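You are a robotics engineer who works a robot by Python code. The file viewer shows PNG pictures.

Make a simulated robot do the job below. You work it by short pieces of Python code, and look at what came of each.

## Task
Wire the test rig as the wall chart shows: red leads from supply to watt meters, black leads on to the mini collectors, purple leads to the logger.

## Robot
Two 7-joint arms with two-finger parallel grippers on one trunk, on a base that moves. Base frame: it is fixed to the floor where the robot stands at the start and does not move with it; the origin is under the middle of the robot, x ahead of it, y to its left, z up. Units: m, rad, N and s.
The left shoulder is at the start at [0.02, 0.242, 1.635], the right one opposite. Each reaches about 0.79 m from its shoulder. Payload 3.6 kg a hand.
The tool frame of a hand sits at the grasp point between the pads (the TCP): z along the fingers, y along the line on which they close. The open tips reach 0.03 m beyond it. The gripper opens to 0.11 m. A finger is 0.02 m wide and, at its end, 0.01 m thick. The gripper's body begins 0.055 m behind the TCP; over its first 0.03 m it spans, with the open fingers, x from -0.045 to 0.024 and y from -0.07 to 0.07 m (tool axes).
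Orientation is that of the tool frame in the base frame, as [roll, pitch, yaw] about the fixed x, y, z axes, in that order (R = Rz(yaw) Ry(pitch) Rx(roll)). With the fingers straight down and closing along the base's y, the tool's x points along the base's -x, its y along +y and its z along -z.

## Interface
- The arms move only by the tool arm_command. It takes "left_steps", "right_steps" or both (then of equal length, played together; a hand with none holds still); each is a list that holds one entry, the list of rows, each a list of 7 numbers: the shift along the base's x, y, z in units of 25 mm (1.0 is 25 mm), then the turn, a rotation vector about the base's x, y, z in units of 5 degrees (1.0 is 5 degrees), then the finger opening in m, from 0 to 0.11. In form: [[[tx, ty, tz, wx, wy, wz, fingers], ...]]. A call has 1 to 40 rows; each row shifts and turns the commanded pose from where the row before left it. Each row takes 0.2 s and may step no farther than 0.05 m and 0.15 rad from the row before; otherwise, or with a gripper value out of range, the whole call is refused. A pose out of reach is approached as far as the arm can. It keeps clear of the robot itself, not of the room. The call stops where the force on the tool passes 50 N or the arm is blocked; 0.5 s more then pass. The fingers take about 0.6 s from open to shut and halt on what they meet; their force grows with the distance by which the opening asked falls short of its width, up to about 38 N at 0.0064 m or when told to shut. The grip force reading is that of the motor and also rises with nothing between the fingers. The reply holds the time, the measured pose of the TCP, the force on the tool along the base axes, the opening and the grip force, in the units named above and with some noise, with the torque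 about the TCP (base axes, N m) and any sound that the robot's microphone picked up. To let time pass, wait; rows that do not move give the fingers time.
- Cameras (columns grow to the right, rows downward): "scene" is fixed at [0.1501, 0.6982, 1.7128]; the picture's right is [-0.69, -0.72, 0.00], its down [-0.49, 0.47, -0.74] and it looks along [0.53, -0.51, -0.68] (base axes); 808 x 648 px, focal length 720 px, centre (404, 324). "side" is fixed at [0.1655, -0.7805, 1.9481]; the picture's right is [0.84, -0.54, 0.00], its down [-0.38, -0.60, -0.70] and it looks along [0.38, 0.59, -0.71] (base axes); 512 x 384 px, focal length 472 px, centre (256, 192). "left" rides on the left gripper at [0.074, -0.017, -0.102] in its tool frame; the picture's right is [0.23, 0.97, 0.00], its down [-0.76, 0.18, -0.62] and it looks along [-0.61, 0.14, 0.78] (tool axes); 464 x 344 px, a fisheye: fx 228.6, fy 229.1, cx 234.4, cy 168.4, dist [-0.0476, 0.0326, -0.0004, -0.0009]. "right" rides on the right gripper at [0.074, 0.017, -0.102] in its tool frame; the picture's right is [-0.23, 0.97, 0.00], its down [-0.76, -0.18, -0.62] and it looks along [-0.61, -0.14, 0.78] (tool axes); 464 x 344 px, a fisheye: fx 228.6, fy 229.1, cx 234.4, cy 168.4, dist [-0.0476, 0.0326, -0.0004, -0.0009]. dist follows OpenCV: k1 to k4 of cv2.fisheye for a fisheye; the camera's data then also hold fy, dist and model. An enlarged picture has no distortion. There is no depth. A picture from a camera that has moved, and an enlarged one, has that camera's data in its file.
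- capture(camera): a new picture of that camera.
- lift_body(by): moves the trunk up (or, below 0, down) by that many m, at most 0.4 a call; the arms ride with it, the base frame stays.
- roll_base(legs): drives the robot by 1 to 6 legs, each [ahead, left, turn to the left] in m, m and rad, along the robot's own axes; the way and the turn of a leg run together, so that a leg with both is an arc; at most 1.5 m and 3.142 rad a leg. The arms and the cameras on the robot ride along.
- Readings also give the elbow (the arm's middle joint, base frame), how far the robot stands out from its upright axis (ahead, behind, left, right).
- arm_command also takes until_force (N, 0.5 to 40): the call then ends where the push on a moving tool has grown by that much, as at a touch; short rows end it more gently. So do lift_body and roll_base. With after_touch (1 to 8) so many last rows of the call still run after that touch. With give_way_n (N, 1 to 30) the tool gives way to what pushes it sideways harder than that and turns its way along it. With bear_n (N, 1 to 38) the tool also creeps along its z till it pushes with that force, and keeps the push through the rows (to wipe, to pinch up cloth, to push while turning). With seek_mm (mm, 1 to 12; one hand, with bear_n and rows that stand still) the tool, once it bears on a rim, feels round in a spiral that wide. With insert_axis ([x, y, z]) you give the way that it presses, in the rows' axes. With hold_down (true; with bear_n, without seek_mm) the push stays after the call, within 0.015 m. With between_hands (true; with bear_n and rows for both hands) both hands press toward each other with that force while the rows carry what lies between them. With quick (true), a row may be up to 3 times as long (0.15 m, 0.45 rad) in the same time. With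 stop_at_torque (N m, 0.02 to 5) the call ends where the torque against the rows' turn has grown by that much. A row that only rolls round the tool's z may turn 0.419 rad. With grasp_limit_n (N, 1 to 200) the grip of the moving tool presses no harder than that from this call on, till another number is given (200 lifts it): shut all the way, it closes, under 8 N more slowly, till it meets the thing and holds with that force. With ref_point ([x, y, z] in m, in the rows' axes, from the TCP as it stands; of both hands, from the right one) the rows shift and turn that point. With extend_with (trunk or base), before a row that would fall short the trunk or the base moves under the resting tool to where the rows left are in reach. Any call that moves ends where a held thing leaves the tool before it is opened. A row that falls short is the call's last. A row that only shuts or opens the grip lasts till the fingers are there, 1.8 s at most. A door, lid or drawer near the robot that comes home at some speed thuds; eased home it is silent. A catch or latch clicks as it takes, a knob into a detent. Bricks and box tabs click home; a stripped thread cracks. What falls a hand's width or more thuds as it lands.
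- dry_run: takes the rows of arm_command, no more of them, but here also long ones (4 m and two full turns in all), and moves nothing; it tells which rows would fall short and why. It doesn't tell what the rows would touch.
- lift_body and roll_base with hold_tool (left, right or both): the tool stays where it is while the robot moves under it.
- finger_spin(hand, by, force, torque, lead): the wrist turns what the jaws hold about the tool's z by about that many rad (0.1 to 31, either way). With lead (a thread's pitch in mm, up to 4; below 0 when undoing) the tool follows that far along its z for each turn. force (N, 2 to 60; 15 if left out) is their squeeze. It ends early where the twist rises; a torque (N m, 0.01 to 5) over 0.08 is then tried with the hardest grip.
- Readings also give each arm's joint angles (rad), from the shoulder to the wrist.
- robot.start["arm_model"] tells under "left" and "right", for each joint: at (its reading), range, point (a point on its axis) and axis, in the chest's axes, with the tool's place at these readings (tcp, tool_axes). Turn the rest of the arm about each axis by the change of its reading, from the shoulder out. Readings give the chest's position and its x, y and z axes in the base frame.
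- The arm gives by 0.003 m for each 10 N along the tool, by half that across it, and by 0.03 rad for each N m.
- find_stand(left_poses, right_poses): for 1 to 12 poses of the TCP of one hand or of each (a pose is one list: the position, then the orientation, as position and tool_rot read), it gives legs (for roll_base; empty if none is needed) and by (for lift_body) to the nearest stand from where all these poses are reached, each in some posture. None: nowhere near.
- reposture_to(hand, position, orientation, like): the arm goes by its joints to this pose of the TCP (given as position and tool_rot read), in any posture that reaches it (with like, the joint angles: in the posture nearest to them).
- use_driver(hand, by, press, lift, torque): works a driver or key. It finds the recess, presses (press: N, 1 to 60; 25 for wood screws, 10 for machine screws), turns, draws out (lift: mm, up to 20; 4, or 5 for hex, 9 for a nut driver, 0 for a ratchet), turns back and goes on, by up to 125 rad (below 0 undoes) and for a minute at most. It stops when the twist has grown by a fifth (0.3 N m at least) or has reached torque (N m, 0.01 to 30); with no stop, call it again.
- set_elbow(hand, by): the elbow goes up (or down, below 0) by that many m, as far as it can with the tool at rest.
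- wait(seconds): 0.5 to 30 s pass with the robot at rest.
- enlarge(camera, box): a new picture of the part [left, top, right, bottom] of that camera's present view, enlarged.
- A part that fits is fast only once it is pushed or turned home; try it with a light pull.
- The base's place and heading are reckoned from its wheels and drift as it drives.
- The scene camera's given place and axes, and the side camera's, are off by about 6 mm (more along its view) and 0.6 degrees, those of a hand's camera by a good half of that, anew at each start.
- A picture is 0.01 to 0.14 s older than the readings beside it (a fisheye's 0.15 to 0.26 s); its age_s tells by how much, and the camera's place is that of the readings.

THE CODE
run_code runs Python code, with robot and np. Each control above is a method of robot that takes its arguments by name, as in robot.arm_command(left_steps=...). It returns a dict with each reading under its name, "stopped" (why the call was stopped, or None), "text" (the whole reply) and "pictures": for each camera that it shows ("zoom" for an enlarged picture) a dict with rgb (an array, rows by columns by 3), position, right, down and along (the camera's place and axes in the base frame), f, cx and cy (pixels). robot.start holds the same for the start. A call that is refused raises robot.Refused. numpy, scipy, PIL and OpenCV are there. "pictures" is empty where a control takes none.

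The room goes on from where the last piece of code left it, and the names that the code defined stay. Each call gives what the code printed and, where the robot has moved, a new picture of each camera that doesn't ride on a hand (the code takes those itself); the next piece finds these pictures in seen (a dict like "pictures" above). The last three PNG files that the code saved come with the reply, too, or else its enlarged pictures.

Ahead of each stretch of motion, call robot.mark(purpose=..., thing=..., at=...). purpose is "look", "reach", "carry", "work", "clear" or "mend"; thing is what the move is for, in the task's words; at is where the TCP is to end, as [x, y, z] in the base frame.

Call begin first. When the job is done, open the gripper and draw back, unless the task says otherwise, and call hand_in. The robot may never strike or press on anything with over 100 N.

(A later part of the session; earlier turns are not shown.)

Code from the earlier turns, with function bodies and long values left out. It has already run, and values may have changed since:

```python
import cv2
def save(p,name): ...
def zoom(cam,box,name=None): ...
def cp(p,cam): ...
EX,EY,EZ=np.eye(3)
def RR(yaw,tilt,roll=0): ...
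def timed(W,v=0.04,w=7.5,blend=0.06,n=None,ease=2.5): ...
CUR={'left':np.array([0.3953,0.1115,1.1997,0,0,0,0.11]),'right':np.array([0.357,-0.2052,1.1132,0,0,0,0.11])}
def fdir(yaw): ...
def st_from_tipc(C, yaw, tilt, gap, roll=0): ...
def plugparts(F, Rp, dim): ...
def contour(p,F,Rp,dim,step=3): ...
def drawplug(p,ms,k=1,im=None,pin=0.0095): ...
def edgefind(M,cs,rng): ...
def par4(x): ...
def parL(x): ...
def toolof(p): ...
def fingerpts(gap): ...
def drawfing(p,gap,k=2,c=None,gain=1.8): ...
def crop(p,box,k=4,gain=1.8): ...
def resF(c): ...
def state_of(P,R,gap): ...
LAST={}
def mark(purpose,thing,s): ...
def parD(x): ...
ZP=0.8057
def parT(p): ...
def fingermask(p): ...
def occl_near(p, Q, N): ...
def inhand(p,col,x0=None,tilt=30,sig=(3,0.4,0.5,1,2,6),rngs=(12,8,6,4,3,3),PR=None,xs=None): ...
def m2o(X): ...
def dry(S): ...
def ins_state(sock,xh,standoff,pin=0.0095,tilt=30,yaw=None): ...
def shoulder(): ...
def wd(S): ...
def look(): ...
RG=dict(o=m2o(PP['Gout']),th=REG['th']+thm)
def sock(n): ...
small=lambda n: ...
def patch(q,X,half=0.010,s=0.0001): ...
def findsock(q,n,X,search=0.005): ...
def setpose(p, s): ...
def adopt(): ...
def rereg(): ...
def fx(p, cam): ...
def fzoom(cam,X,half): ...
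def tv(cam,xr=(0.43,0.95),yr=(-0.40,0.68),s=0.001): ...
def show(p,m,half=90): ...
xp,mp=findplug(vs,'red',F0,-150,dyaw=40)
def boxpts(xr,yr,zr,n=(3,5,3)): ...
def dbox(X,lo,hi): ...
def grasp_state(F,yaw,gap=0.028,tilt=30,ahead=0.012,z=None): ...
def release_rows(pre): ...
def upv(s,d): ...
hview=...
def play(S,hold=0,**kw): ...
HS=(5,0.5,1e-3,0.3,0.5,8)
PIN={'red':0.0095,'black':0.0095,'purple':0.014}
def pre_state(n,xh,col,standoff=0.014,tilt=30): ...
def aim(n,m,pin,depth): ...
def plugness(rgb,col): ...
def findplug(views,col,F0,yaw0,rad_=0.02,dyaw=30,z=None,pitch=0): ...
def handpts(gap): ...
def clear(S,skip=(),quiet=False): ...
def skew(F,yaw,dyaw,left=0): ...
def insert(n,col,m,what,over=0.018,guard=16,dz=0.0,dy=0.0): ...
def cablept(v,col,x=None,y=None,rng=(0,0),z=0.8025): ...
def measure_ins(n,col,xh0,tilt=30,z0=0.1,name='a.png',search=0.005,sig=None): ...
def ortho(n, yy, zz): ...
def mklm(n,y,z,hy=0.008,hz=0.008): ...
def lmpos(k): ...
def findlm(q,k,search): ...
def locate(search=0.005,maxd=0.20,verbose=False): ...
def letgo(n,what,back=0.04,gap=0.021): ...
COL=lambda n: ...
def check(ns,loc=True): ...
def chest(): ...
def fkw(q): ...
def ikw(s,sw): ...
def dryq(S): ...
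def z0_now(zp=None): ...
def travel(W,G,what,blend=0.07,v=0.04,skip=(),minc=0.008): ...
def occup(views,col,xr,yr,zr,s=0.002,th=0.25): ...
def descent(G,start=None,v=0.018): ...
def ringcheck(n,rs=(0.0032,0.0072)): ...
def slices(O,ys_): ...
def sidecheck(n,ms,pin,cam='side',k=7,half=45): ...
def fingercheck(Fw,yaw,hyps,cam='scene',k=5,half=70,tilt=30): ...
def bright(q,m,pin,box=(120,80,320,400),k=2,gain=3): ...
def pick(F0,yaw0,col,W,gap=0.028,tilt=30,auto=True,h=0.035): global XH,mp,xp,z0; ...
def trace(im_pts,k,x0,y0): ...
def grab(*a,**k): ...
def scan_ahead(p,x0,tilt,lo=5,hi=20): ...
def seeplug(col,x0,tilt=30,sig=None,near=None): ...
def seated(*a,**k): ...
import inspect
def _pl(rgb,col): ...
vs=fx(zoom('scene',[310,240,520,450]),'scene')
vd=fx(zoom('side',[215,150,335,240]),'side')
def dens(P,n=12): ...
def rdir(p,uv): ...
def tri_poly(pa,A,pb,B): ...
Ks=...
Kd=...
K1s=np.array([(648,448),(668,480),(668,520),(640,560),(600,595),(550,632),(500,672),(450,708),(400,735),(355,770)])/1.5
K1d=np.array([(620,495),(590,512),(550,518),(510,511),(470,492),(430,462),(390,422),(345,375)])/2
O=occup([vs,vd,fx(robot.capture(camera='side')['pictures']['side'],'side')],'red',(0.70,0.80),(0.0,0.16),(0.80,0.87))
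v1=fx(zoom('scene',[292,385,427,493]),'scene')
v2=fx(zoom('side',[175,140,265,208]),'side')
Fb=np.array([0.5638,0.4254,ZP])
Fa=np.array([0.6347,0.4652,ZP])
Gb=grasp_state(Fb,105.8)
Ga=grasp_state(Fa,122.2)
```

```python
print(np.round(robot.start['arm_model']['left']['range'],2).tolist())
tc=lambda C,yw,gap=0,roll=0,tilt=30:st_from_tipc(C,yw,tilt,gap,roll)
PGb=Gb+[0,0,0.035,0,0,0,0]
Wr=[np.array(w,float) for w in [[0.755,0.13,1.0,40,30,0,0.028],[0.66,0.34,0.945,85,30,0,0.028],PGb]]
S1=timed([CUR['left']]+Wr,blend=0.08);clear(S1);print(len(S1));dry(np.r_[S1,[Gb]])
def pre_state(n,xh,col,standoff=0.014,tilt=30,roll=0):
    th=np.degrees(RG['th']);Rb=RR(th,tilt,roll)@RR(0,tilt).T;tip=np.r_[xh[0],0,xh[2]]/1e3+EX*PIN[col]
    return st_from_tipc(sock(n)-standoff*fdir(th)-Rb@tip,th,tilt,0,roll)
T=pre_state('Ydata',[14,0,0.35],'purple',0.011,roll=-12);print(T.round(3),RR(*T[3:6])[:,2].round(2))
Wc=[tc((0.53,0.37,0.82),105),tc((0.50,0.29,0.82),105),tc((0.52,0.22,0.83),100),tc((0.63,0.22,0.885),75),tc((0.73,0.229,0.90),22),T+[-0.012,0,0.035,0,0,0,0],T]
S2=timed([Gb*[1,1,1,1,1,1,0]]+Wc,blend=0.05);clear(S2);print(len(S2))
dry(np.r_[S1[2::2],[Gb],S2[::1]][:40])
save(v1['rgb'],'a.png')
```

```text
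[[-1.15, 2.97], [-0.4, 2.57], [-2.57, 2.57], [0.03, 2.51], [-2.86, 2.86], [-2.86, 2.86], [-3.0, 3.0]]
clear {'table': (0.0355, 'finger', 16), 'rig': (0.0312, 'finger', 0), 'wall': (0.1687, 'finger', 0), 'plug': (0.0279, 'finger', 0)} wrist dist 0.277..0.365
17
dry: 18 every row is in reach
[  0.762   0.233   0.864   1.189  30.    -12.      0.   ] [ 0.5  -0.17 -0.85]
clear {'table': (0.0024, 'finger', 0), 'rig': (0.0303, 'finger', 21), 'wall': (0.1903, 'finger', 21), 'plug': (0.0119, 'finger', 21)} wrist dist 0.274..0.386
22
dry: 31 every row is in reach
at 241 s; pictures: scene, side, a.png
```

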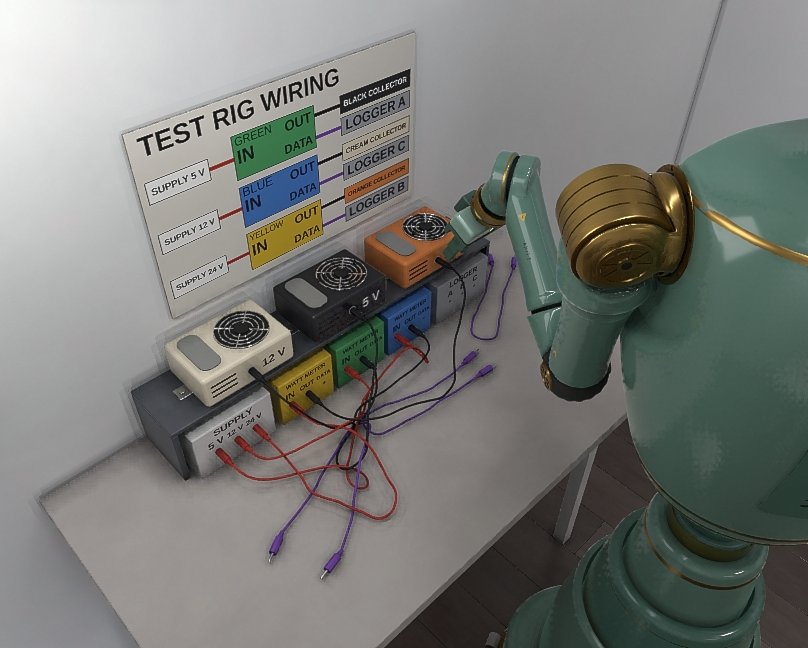

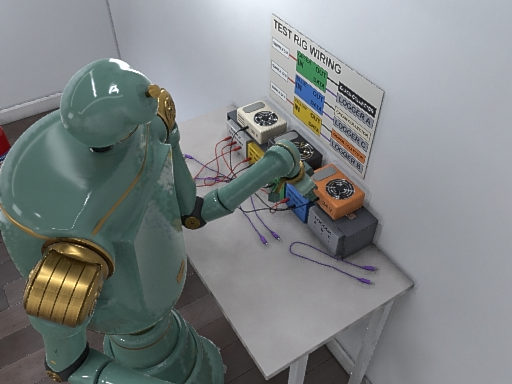

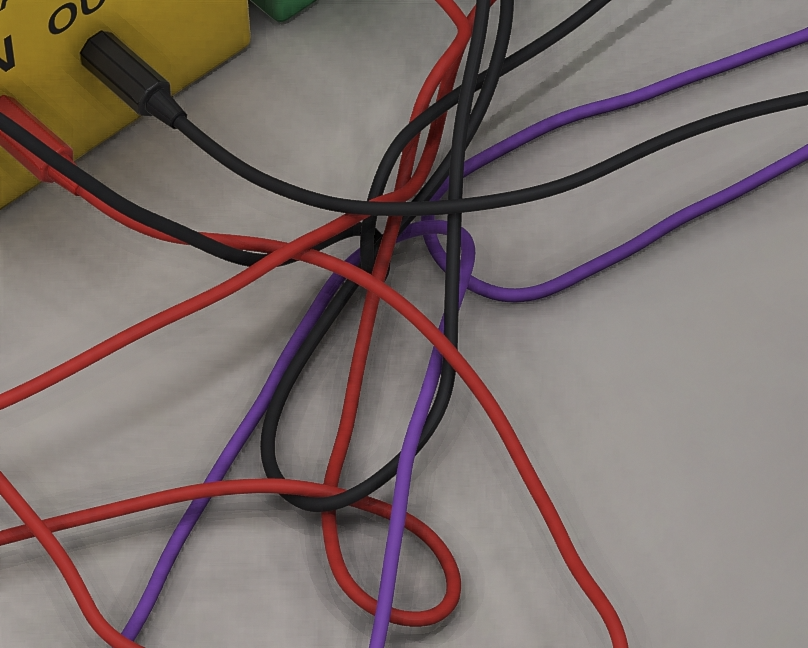

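```python
r=pick(Fb,105.8,'purple',lambda PG:[[0.755,0.13,1.0,40,30,0],[0.66,0.34,0.945,85,30,0]],auto=False)
```

```text
clear {'table': (0.0005, 'finger', 17), 'rig': (0.0312, 'finger', 0), 'wall': (0.1687, 'finger', 0), 'plug': (0.0279, 'finger', 0)} wrist dist 0.277..0.391
t=244.7 rows=17 stop=None F=[0.1, 0.4, 0.6] gap=0.0279 grip=0.1 q=[-0.37 -0.11  1.16  2.04  0.52 -2.05  2.06] off [ 0.7 -0.7  0.8 -0.2  0.3  0. ] chest z 1.2967
  >> stops so far: 1, the hardest at 63 N
plug [565.4 423.5 106.1   3.3] (162, 162, 0.32) coarse 0.49 [565.8 423.4 105.8]
at 245 s; pictures: scene, side, a.png
```

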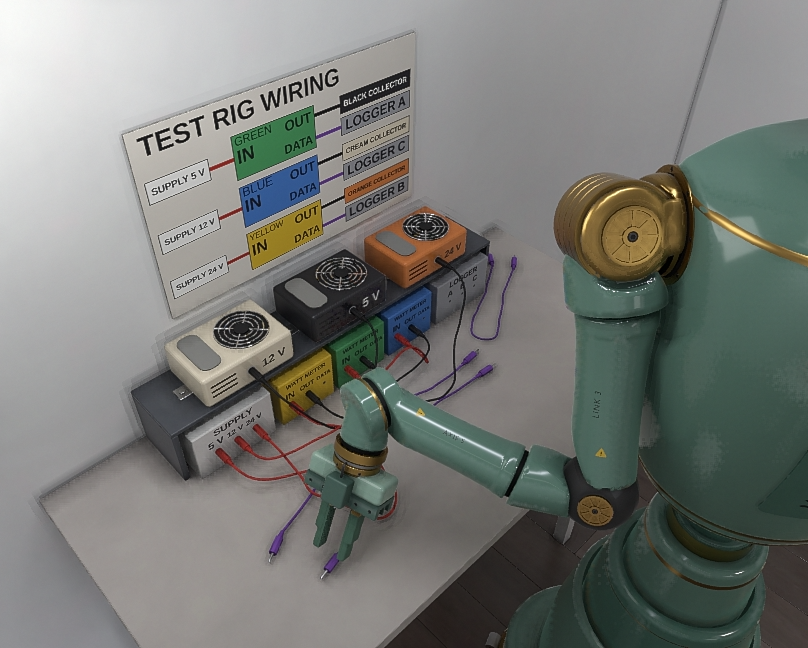

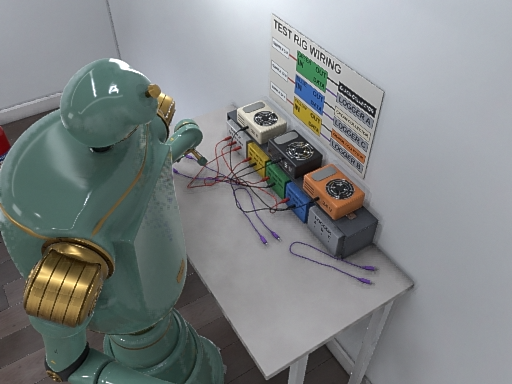

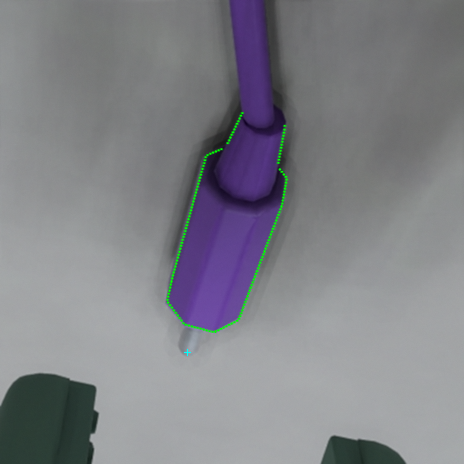

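```python
r=grab(mp[0],xp[2],'purple lead plug',gap=0.028,tilt=30);z0=0.35
XH,m,q=seeplug('purple',np.array([12,0,z0,0,0,0]),tilt=30,sig=HS);print(HS)
save(np.hstack([drawplug(q,m,pin=PIN['purple']),cv2.resize(LAST['p']['rgb'],(626,464),interpolation=cv2.INTER_CUBIC)]),'a.png')
vs=fx(zoom('scene',[235,290,435,450]),'scene');vd=fx(zoom('side',[195,120,315,210]),'side')
save(cv2.resize(vs['rgb'],None,fx=1.5,fy=1.5,interpolation=cv2.INTER_CUBIC),'b.png');save(cv2.resize(vd['rgb'],None,fx=2,fy=2,interpolation=cv2.INTER_CUBIC),'c.png')
```

```text
t=248.7 rows=17 stop=None F=[-0.4, 0.6, 0.7] gap=0.0099 grip=38.5 q=[-0.38 -0.1   1.1   1.92  0.44 -1.91  2.06] off [ 0.7  0.3  2.9 -0.1  0.3  0.1] chest z 1.2967
  >> a touch in row 15; it went on from row 17
  >> stops so far: 1, the hardest at 63 N
   touch False corner z by reading 0.7998
in hand [14.11 -0.14  0.35 -0.58  1.58  0.68] (111, 174, 0.36) scan 14.0
(5, 0.5, 0.001, 0.3, 0.5, 8)
at 249 s; pictures: scene, side, a.png, b.png, c.png
```

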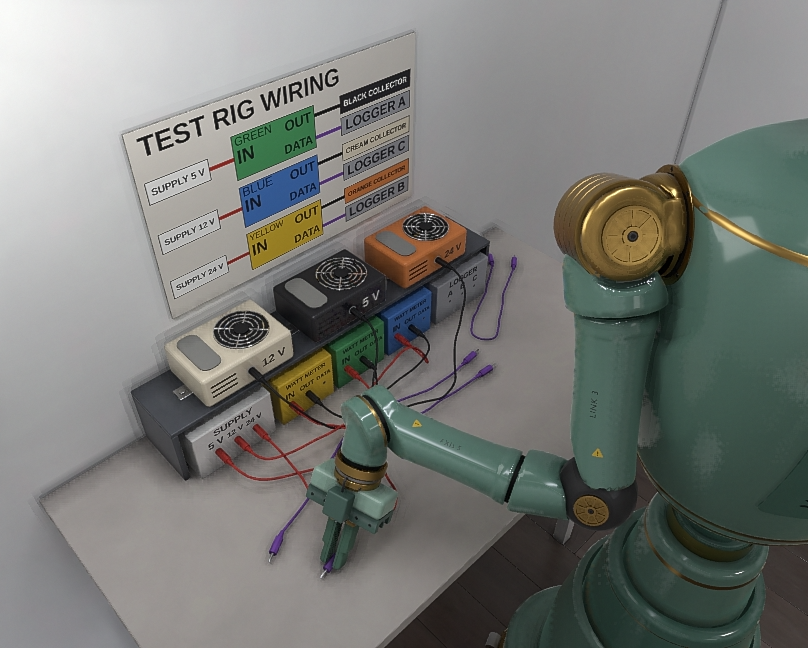

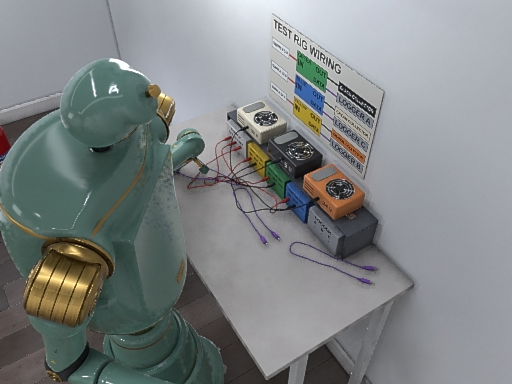

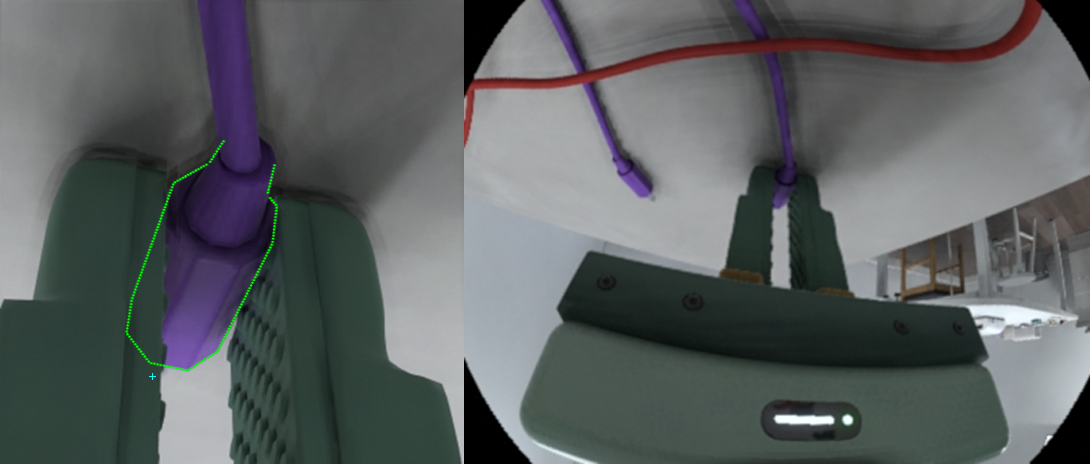

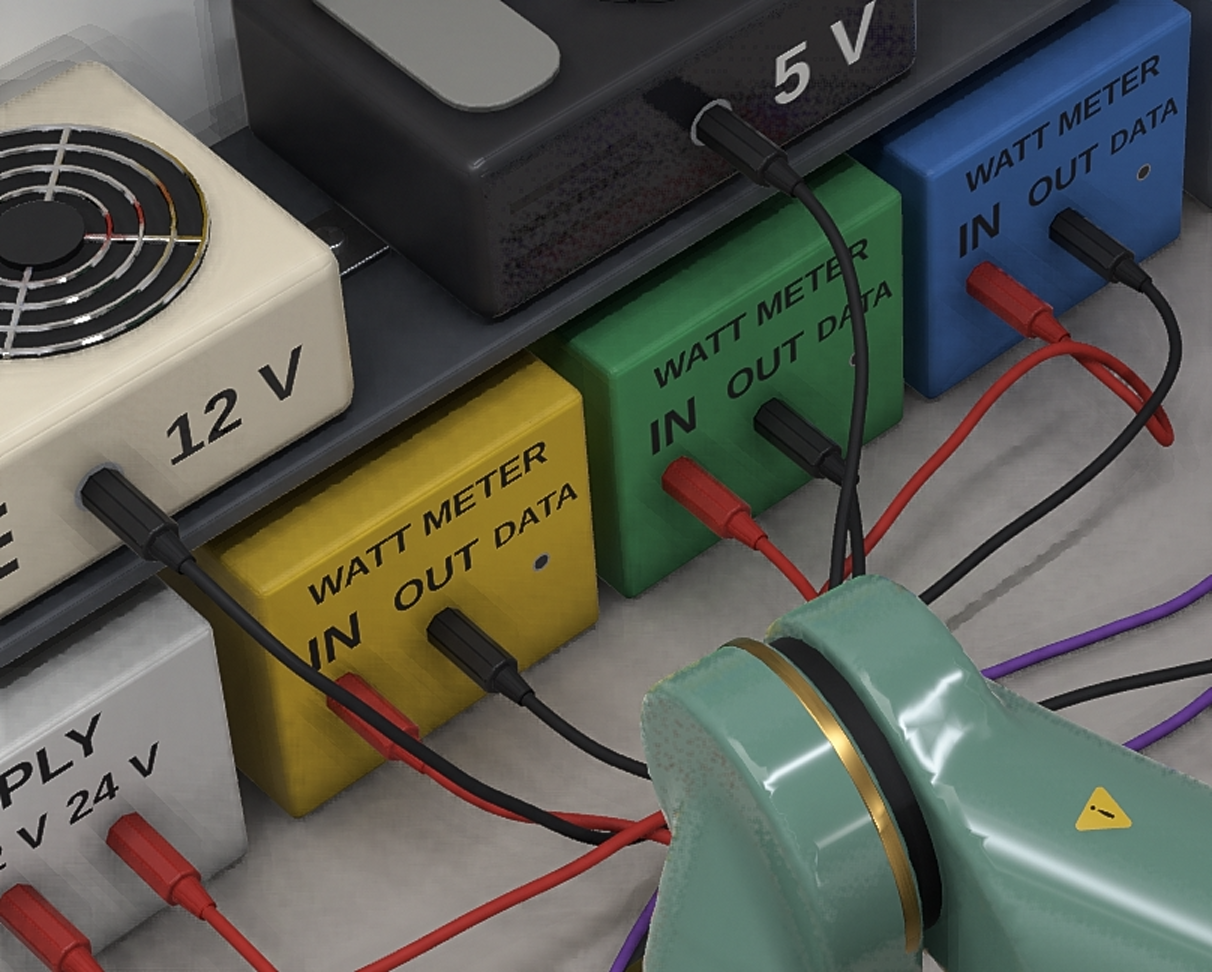

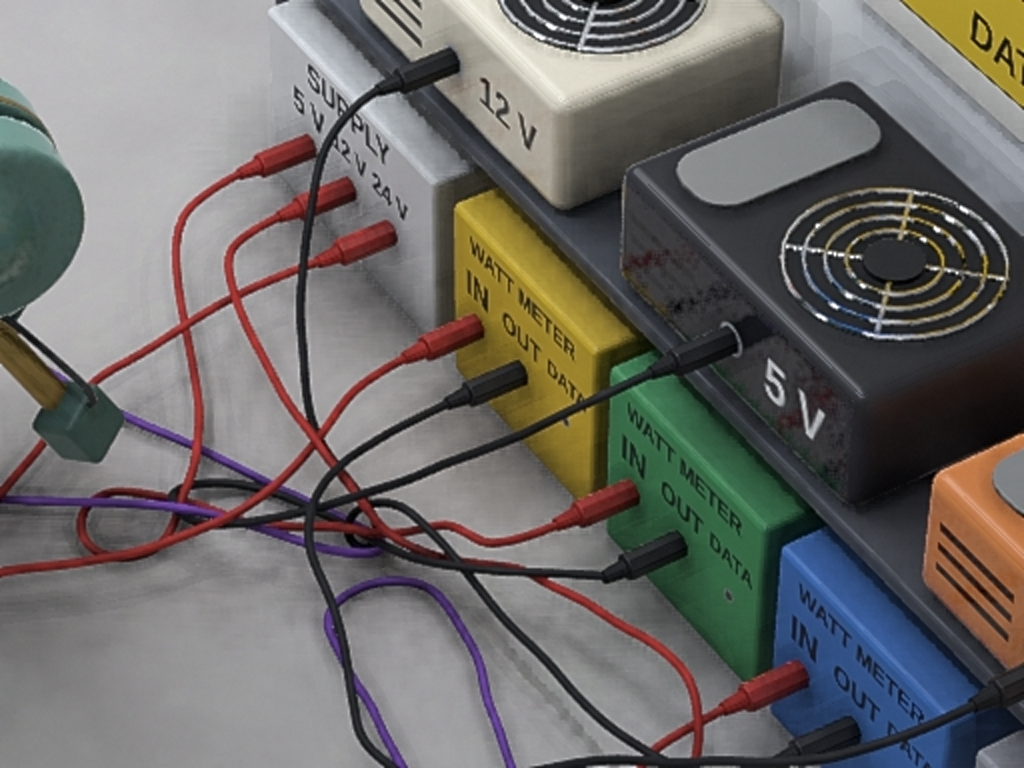

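```python
A=np.array([(650,372),(610,393),(560,416),(510,438),(460,457),(410,476),(360,494)])/2
B=np.array([(800,190),(830,228),(852,280),(861,340),(860,410),(852,480),(840,550),(835,590)])/1.5
K2b=[o[0][:3] for o in tri_poly(vd,A,vs,B)];print(np.array(K2b))
A=np.array([(378,90),(345,120),(322,165),(310,220),(303,280),(302,340),(308,400)])/2
B=np.array([(188,568),(240,618),(300,670),(370,722),(450,775),(530,815),(600,838)])/1.5
K1c=[o[0][:3] for o in tri_poly(vd,A,vs,B)];print(np.array(K1c))
def d3(P,n=8):
    P=np.array(P,float);t=np.linspace(0,len(P)-1,(len(P)-1)*n+1);return np.array([np.interp(t,range(len(P)),P[:,j]) for j in range(3)]).T
CAB={'K2b':d3(K2b),'K1c':d3(K1c),'K3':d3([(0.802,-0.055,0.937),(0.776,-0.05,0.931),(0.761,-0.041,0.925),(0.746,-0.027,0.915),(0.721,0.01,0.895),(0.699,0.041,0.875),(0.675,0.065,0.858),(0.66,0.088,0.846),(0.662,0.112,0.838)])}
HB_={'finger':((-.011,-.022,-.055),(.011,.022,.03)),'palm':((-.024,-.056,-.11),(.024,.056,-.055)),'back':((-.05,-.03,-.12),(-.024,.03,-.06)),'cam':((.06,-.04,-.135),(.10,.005,-.09))}
def sdbox(L,lo,hi):
    c=(np.array(lo)+hi)/2;h=(np.array(hi)-lo)/2;q=np.abs(L-c)-h;return np.linalg.norm(np.maximum(q,0),axis=1)+np.minimum(q.max(1),0)
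def cabclear(S):
    out={}
    for i,s in enumerate(S):
        R=RR(*s[3:6])
        for c,P in CAB.items():
            L=(P-s[:3])@R
            for k,(lo,hi) in HB_.items():
                d=sdbox(L,lo,hi).min()
                if d<out.get(c,(0.03,))[0]: out[c]=(round(float(d),3),k,i)
    return out
for ro in (0,-6,-12,-18):
    T=pre_state('Ydata',XH,'purple',0.011,roll=ro);print(ro,cabclear([T,T+[0.025,0,0,0,0,0,0]]))
save(vd['rgb'],'a.png')
```

```text
[[0.801 0.146 0.937]
 [0.785 0.148 0.933]
 [0.768 0.155 0.923]
 [0.753 0.167 0.91 ]
 [0.74  0.182 0.894]
 [0.727 0.198 0.876]
 [0.706 0.201 0.875]]
[[0.798 0.346 0.936]
 [0.781 0.343 0.93 ]
 [0.766 0.336 0.917]
 [0.755 0.326 0.9  ]
 [0.744 0.314 0.882]
 [0.735 0.3   0.864]
 [0.729 0.285 0.847]]
0 {'K2b': (0.0, 'palm', 1)}
-6 {'K2b': (0.007, 'palm', 1), 'K1c': (0.028, 'palm', 1)}
-12 {'K2b': (0.014, 'palm', 1), 'K1c': (0.019, 'palm', 1)}
-18 {'K2b': (0.022, 'palm', 1), 'K1c': (0.011, 'palm', 1)}
at 249 s; pictures: a.png
```

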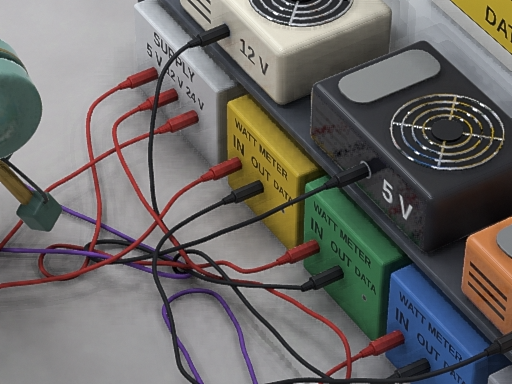

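```python
T=pre_state('Ydata',XH,'purple',0.011,roll=-10)
c=CUR['left']
Wc=[c+[-0.004,-0.002,0.01,0,0,0,0],tc((0.52,0.36,0.818),105),tc((0.497,0.285,0.818),105),tc((0.515,0.215,0.828),100),tc((0.62,0.215,0.89),75),tc((0.725,0.229,0.905),22,roll=-6),T+[-0.008,0,0.035,0,0,0,0],T]
S2=timed([c]+Wc,blend=0.05,v=0.032);print(cabclear(S2))
r=travel(Wc,None,('carry','purple lead plug to yellow watt meter data socket'),blend=0.05,v=0.032)
if r is not None:
    XH,m=measure_ins('Ydata','purple',XH,z0=z0,sig=HS)
    save(np.hstack([cv2.resize(sidecheck('Ydata',[m],PIN['purple']),(480,480)),cv2.resize(sidecheck('Ydata',[m],PIN['purple'],cam='scene',k=4,half=80),(480,480)),cv2.resize(ringcheck('Ydata',(0.00225,0.003)),(480,480))]),'b.png')
```

```text
{'K2b': (0.016, 'finger', 19), 'K1c': (0.029, 'palm', 23)}
clear {'table': (0.0046, 'finger', 0), 'rig': (0.0305, 'finger', 23), 'wall': (0.1905, 'finger', 23), 'plug': (0.0122, 'finger', 23)} wrist dist 0.262..0.386
t=254.3 rows=24 stop=None F=[-0.1, 0.3, -1.1] gap=0.0098 grip=37.8 q=[-0.86  0.68  0.49  1.96  0.85 -0.86  0.99] off [ 0.3 -0.9 -1.   0.1 -0.2 -0.3] chest z 1.2967
  >> stops so far: 1, the hardest at 63 N
rig shift mm/deg [ 0.21  0.27  0.42  0.06 -0.08  0.08] sd [0.35 0.16 0.25] sockets ['Gdata'] labels 7 res max 3.8
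in hand [14.57  0.03  0.08 -0.3   2.32 -0.26] (106, 175, 0.43) scan 14.6
in hand [13.98 -0.06  0.35 -0.26  1.91 -0.31] (102, 174, 0.38) scan 14.6
socket - tip mm [11.2   0.92  0.63]
anchor [[-0.4, 0.9]]
anchor []
at 255 s; pictures: scene, side, a.png, b.png
```

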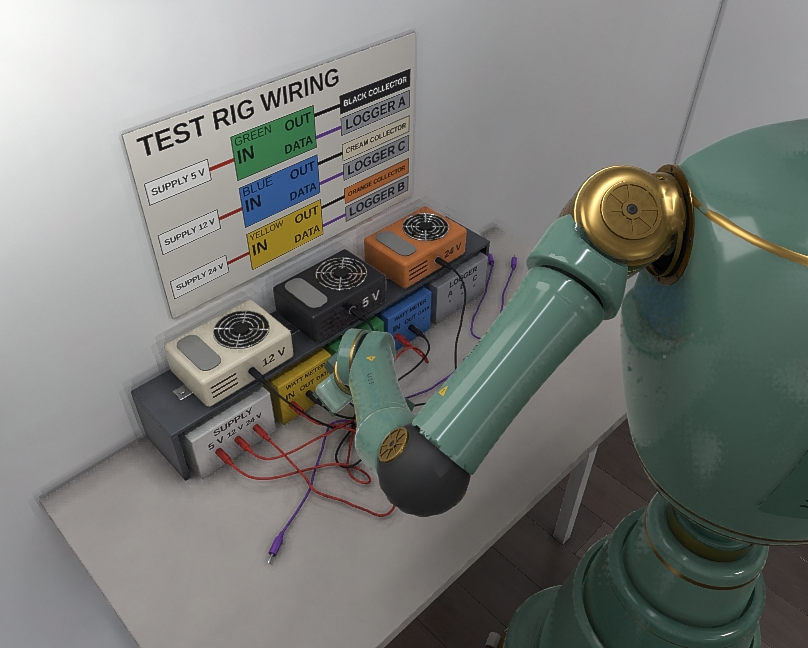

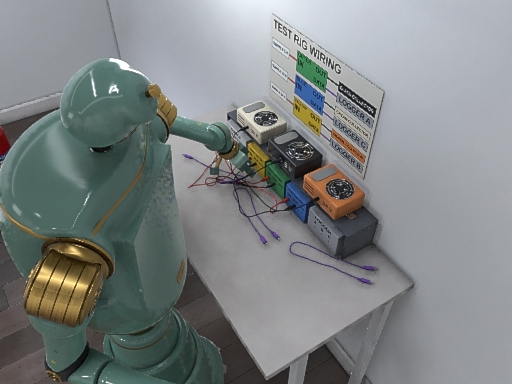

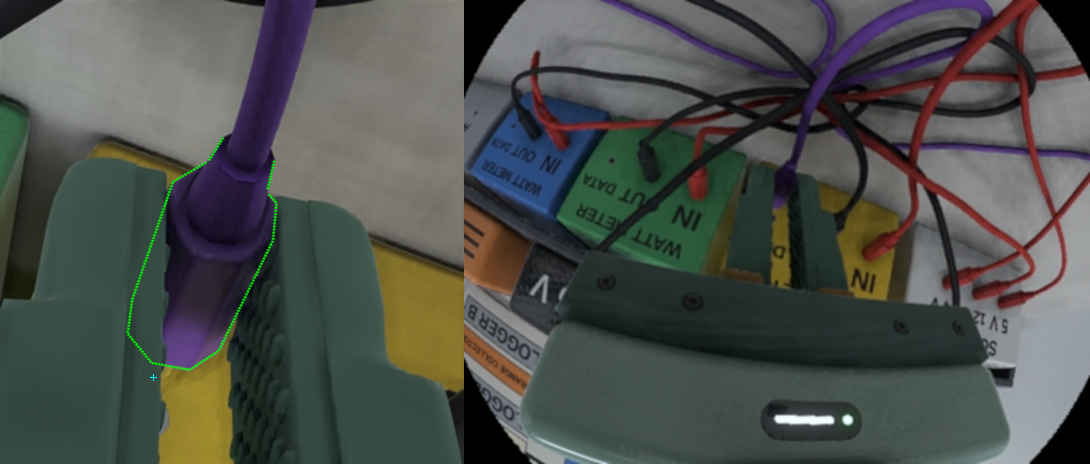

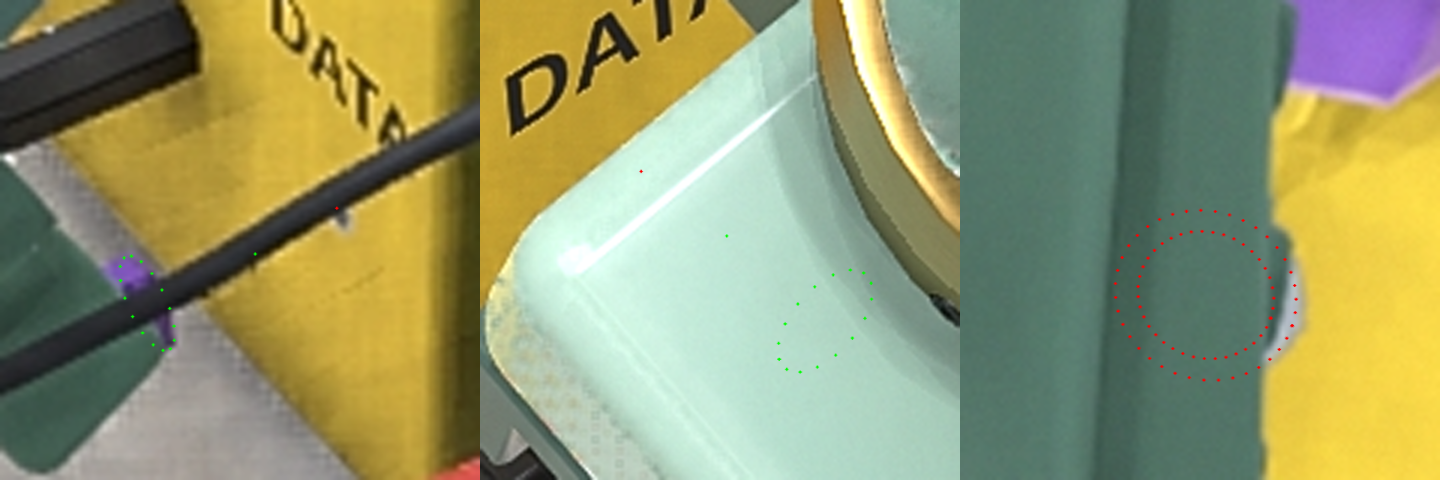

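```python
r=insert('Ydata','purple',m,'purple lead plug into yellow watt meter data socket')
d=seated('Ydata','purple',XH,sig=HS)
save(np.hstack([drawplug(LAST['hq'],LAST['hm'],pin=0),cv2.resize(LAST['p']['rgb'],(626,464),interpolation=cv2.INTER_CUBIC)]),'a.png')
vd=fx(zoom('side',[180,130,290,213]),'side');save(cv2.resize(vd['rgb'],None,fx=2,fy=2,interpolation=cv2.INTER_CUBIC),'c.png')
```

```text
t=259.2 rows=20 stop=stopped in row 17 (left hand): the force on the tool changed by as much as was asked; the commanded pose now lies on the row's line, as far along as the tool got F=[-6.5, 0.0, 1.3] gap=0.0098 grip=38.2 q=[-0.81  0.76  0.47  1.89  0.92 -0.86  0.97] off [-17.6  -0.6   0.4  -0.3  -0.6  -0.2] chest z 1.2961
  >> heard: snap
  >> stops so far: 1, the hardest at 63 N
   resynced
short of home mm [-0.4  0.2 -1.1]
rig shift mm/deg [ 0.11 -0.56  0.49  0.09  0.06 -0.05] sd [0.21 0.1  0.12] sockets ['Gdata'] labels 7 res max 2.2
in hand [14.02 -0.19  0.35 -0.56  1.93  0.27] (91, 174, 0.32) scan 14.5
socket - plug front mm [-0.24 -0.19 -0.31]
at 259 s; pictures: scene, side, a.png, c.png
```

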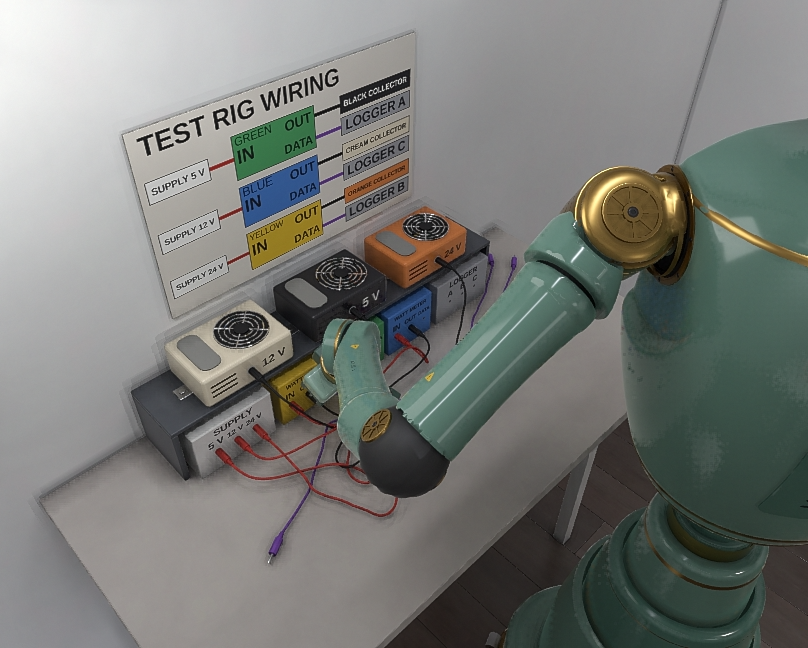

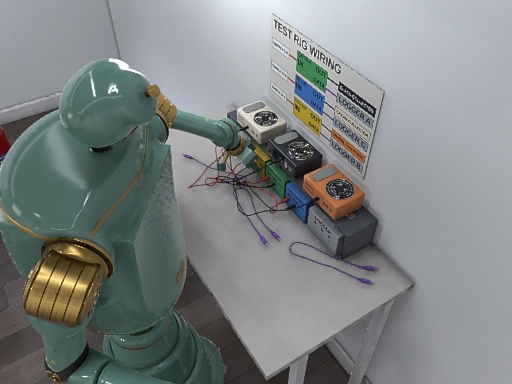

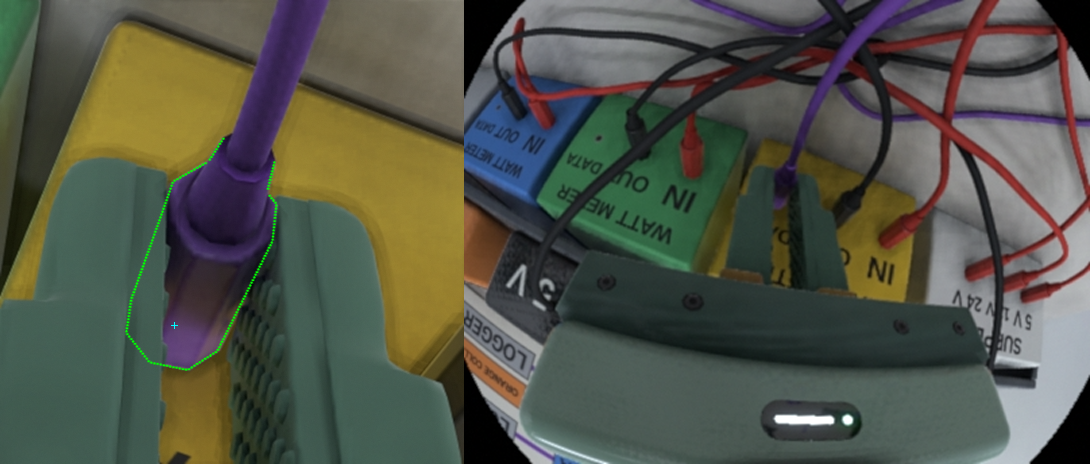

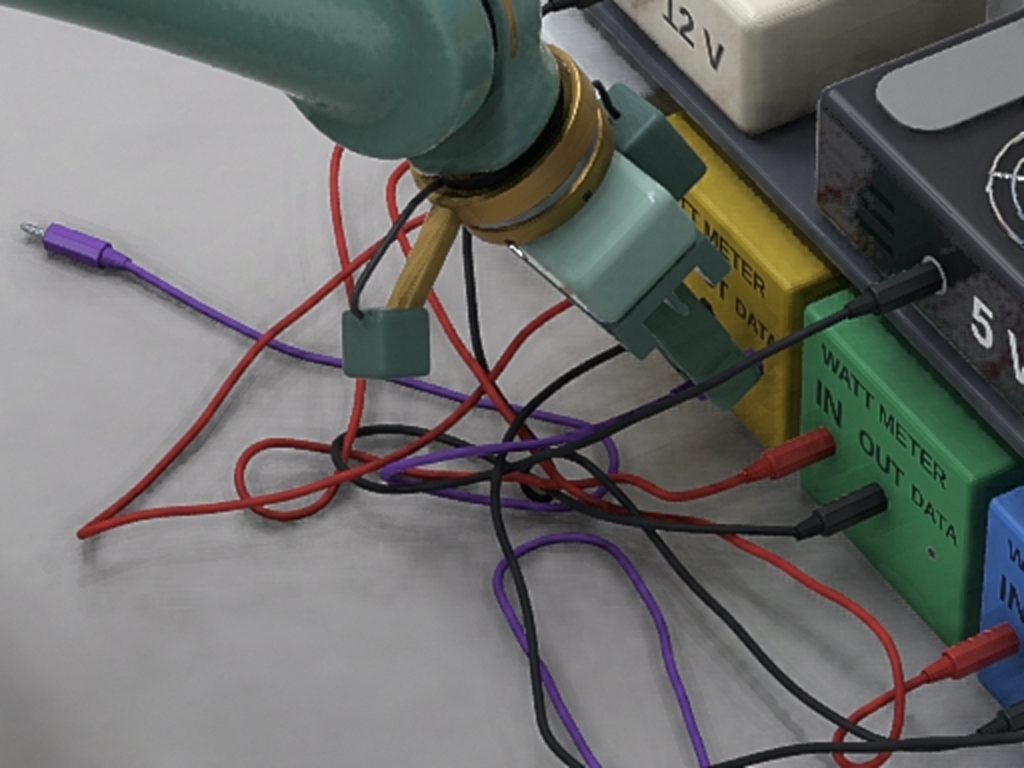

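```python
letgo('Ydata','purple lead plug in yellow watt meter data socket',gap=0.019,back=0.045)
save(check(['Ydata']),'c.png')
v=fzoom('scene',Fa,67);xa,ma=findplug([v],'purple',Fa,122,rad_=0.02);save(show(v,ma,half=130),'a.png')
Fa=ma[0];ya=xa[2];Ga=grasp_state(Fa,ya);PGa=Ga+[0,0,0.035,0,0,0,0]
Wr=[np.array(w,float) for w in [[0.725,0.25,0.955,20,30,-4,0.028],[0.68,0.37,0.94,80,30,0,0.028],PGa]]
S1=timed([CUR['left']]+Wr,blend=0.06);clear(S1);print(cabclear(S1));dry(np.r_[S1,[Ga]])
```

```text
t=261.0 rows=6 stop=None F=[-0.1, -0.6, -1.0] gap=0.0187 grip=0.1 q=[-0.92  0.68  0.63  2.06  0.97 -0.97  0.97] off [ 1.6 -0.3 -0.8  0.3  0.5  0.2] chest z 1.2959
  >> stops so far: 1, the hardest at 63 N
rig shift mm/deg [ 0.82 -0.21 -0.34 -0.    0.1  -0.04] sd [0.08 0.1  0.06] sockets ['Gdata'] labels 13 res max 0.6
   Ydata out by mm / yaw / pitch / roll [ -0.9  -0.6   2.  -12.8] (180, 189, 0.98)
plug [634.  466.3 121.5   3. ] (103, 108, 0.49) coarse 0.51 [633.7 466.2 122. ]
clear {'table': (0.0355, 'finger', 18), 'rig': (0.0295, 'finger', 0), 'wall': (0.1895, 'finger', 0), 'plug': (0.0311, 'finger', 0)} wrist dist 0.292..0.446
{'K1c': (0.009, 'cam', 18)}
dry: 20 every row is in reach
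at 261 s; pictures: scene, side, c.png, a.png
```

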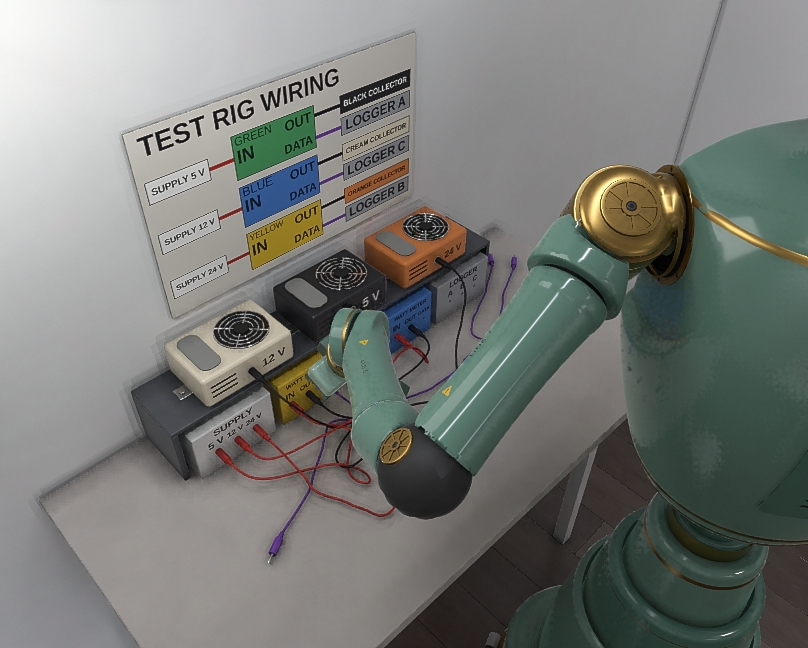

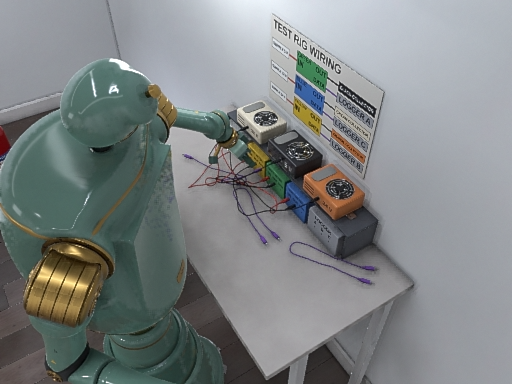

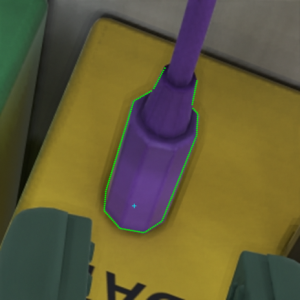

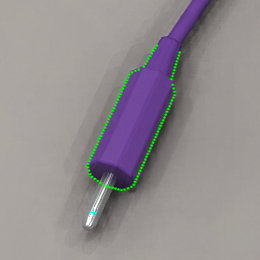

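```python
for dy_ in (0,-5,-8):
    F_,y_=skew(Fa,ya,dy_);G_=grasp_state(F_,y_);print(dy_,cabclear([G_,G_+[0,0,0.02,0,0,0,0],G_+[0,0,0.035,0,0,0,0]]))
F_,y_=skew(Fa,ya,-5);G_=grasp_state(F_,y_);PG_=G_+[0,0,0.035,0,0,0,0]
r=travel([[0.725,0.25,0.955,20,30,-4,0.028],[0.675,0.37,0.94,78,30,0,0.028],PG_],G_,('reach','purple lead plug'),blend=0.06)
v=hview(Fa-0.014*fdir(ya));xp,mp=findplug([v],'purple',Fa,ya,rad_=0.012,dyaw=12);im1=drawplug(v,mp,pin=PIN['purple']);save(im1,'a.png')
if r is not None and not r['stopped'] and np.linalg.norm(mp[0]-Fa)<0.007 and abs(xp[2]-ya)<6:
    F_,y_=skew(mp[0],xp[2],-5);r=grab(F_,y_,'purple lead plug',gap=0.028,tilt=30);z0=0.35
    XH,m,q=seeplug('purple',np.array([12,0,z0,0,0,0]),tilt=30,sig=HS);save(np.hstack([im1,drawplug(q,m,pin=PIN['purple'])]),'a.png')
vd=fx(zoom('side',[180,130,290,213]),'side');save(cv2.resize(vd['rgb'],None,fx=2,fy=2,interpolation=cv2.INTER_CUBIC),'c.png')
```

```text
0 {'K1c': (0.002, 'cam', 0)}
-5 {'K1c': (0.002, 'cam', 0)}
-8 {'K1c': (0.006, 'cam', 0)}
clear {'table': (0.0005, 'finger', 18), 'rig': (0.0296, 'finger', 0), 'wall': (0.1896, 'finger', 0), 'plug': (0.0312, 'finger', 0)} wrist dist 0.291..0.461
t=265.1 rows=18 stop=None F=[-0.5, 0.9, 0.4] gap=0.0277 grip=0.1 q=[-0.44  0.31  1.01  1.7   0.87 -2.22  2.56] off [ 0.6  1.   2.   0.  -0.1  0. ] chest z 1.2962
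  >> stops so far: 1, the hardest at 63 N
plug [636.9 463.5 121.7  -1.3] (163, 163, 0.19) coarse 0.50 [637.  463.3 121.5]
t=269.2 rows=17 stop=None F=[0.4, 0.8, 1.2] gap=0.01 grip=37.8 q=[-0.45  0.33  0.92  1.6   0.79 -2.05  2.55] off [-0.6 -0.2  3.2 -0.2  0.1 -0. ] chest z 1.2959
  >> a touch in row 16; it went on from row 17
  >> stops so far: 1, the hardest at 63 N
   touch False corner z by reading 0.8000
in hand [16.29 -0.42  0.35 -1.56  3.06 -0.38] (105, 176, 0.43) scan 15.7
at 269 s; pictures: scene, side, a.png, c.png
```

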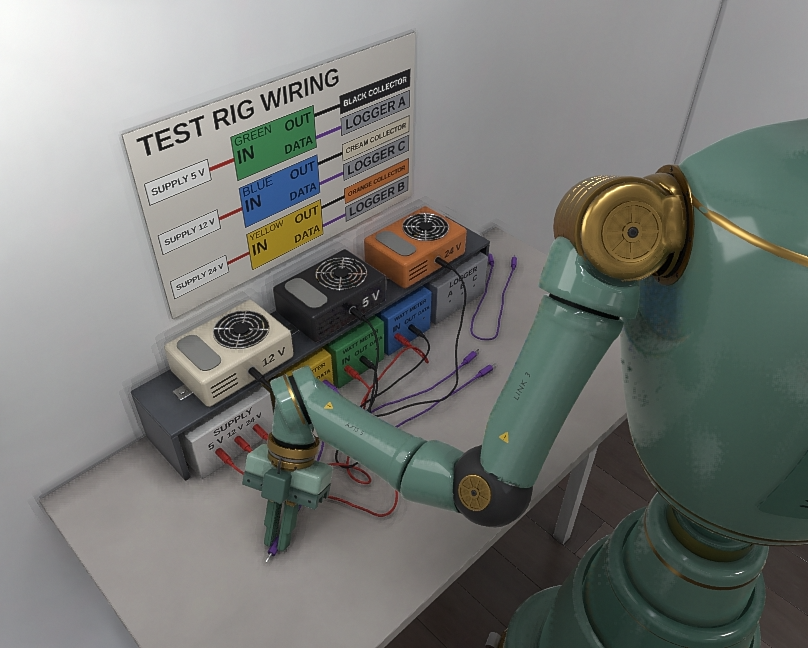

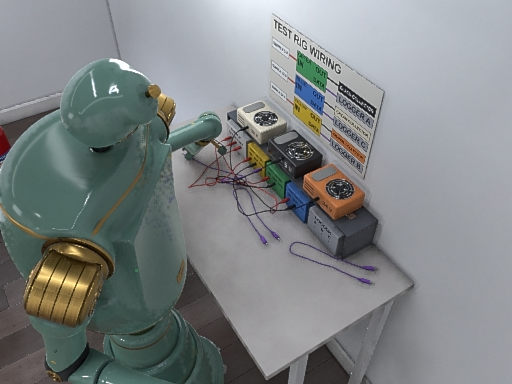

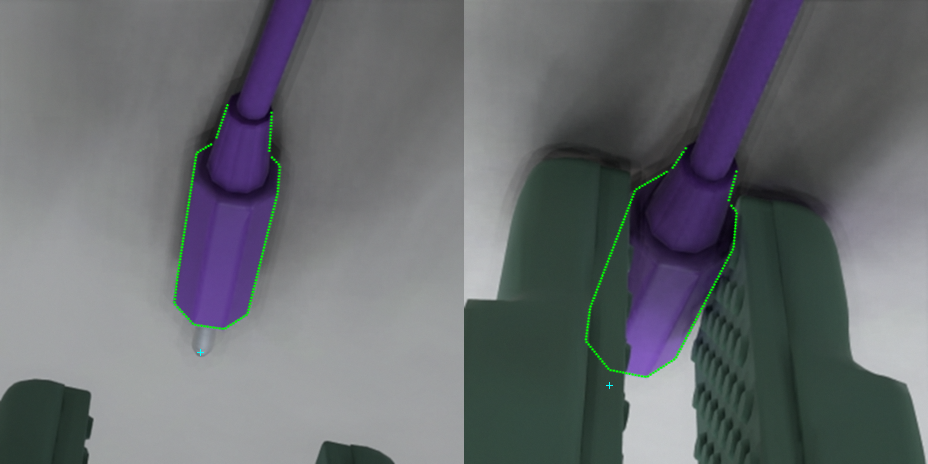

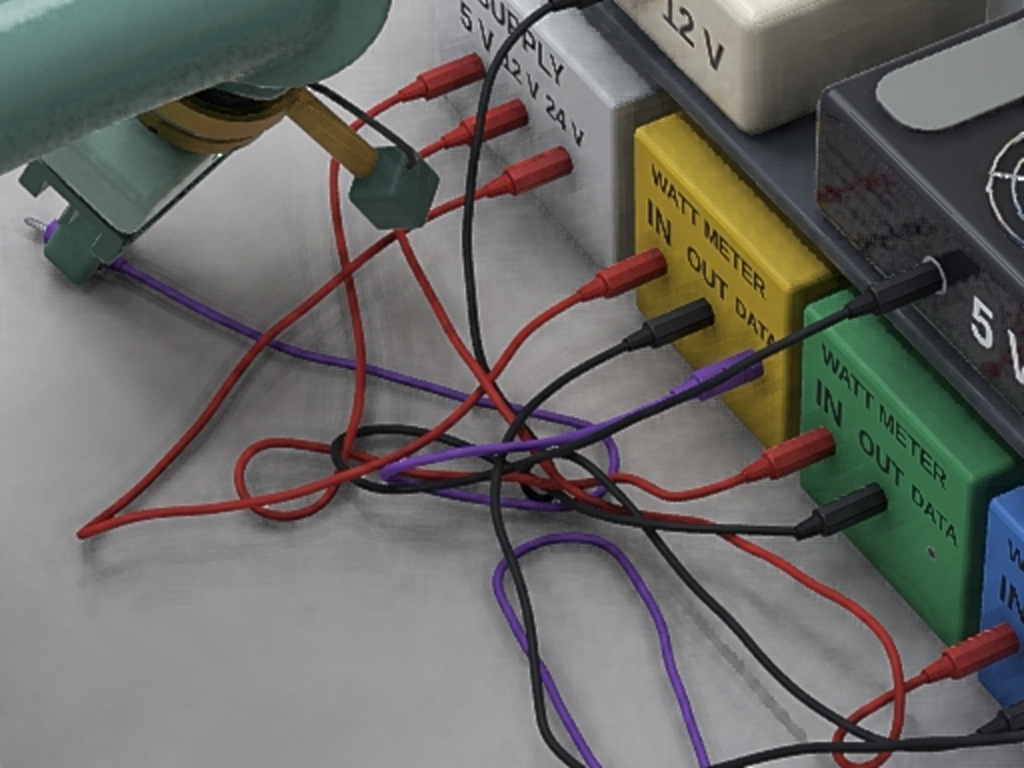

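```python
c=CUR['left']
Wa=[c+[-0.006,0,0.009,0,0,0,0],tc((0.555,0.42,0.816),117),tc((0.485,0.33,0.816),115),tc((0.468,0.24,0.818),110),tc((0.50,0.145,0.826),100)]
Wb=[tc((0.56,0.05,0.875),65,tilt=40),tc((0.62,-0.03,0.88),20,tilt=35),tc((0.70,-0.09,0.87),3,roll=10)]
Sa=timed([c]+Wa,blend=0.06,v=0.03);Sb=timed([Sa[-1]]+Wb,blend=0.06,v=0.03);clear(Sa);clear(Sb);print(len(Sa),len(Sb),cabclear(np.r_[Sa,Sb]))
ok=dry(np.r_[Sa,Sb])
if ok:
    Tl=pre_state('LB',XH,'purple',0.011,roll=10)
    mark('carry','purple lead plug to logger B',Tl);r=play(Sa)
vd=fx(zoom('side',[175,130,295,220]),'side');save(cv2.resize(vd['rgb'],None,fx=2,fy=2,interpolation=cv2.INTER_CUBIC),'c.png')
save(fx(zoom('scene',[270,350,500,535]),'scene')['rgb'],'b.png');save(cv2.resize(LAST['p']['rgb'],(928,688),interpolation=cv2.INTER_CUBIC),'a.png')
```

```text
clear {'table': (0.0041, 'finger', 0), 'rig': (0.0638, 'cam', 0), 'wall': (0.2231, 'wrist', 0), 'plug': (0.0462, 'cam', 0)} wrist dist 0.294..0.456
clear {'table': (0.0225, 'finger', 0), 'rig': (0.114, 'finger', 16), 'wall': (0.274, 'finger', 16), 'plug': (0.1124, 'finger', 16)} wrist dist 0.301..0.374
16 17 {'K1c': (0.003, 'cam', 0)}
dry: 33 left hand would fall short: row 13, 14, 15, 16 (row 13: the arm would meet the robot's body; short by 0.024 m and 0.035 rad; another posture of the arm reaches the last pose; with extend_with the robot looks for a place from which the rows are in reach)
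at 269 s; pictures: scene, side, c.png, b.png, a.png
```

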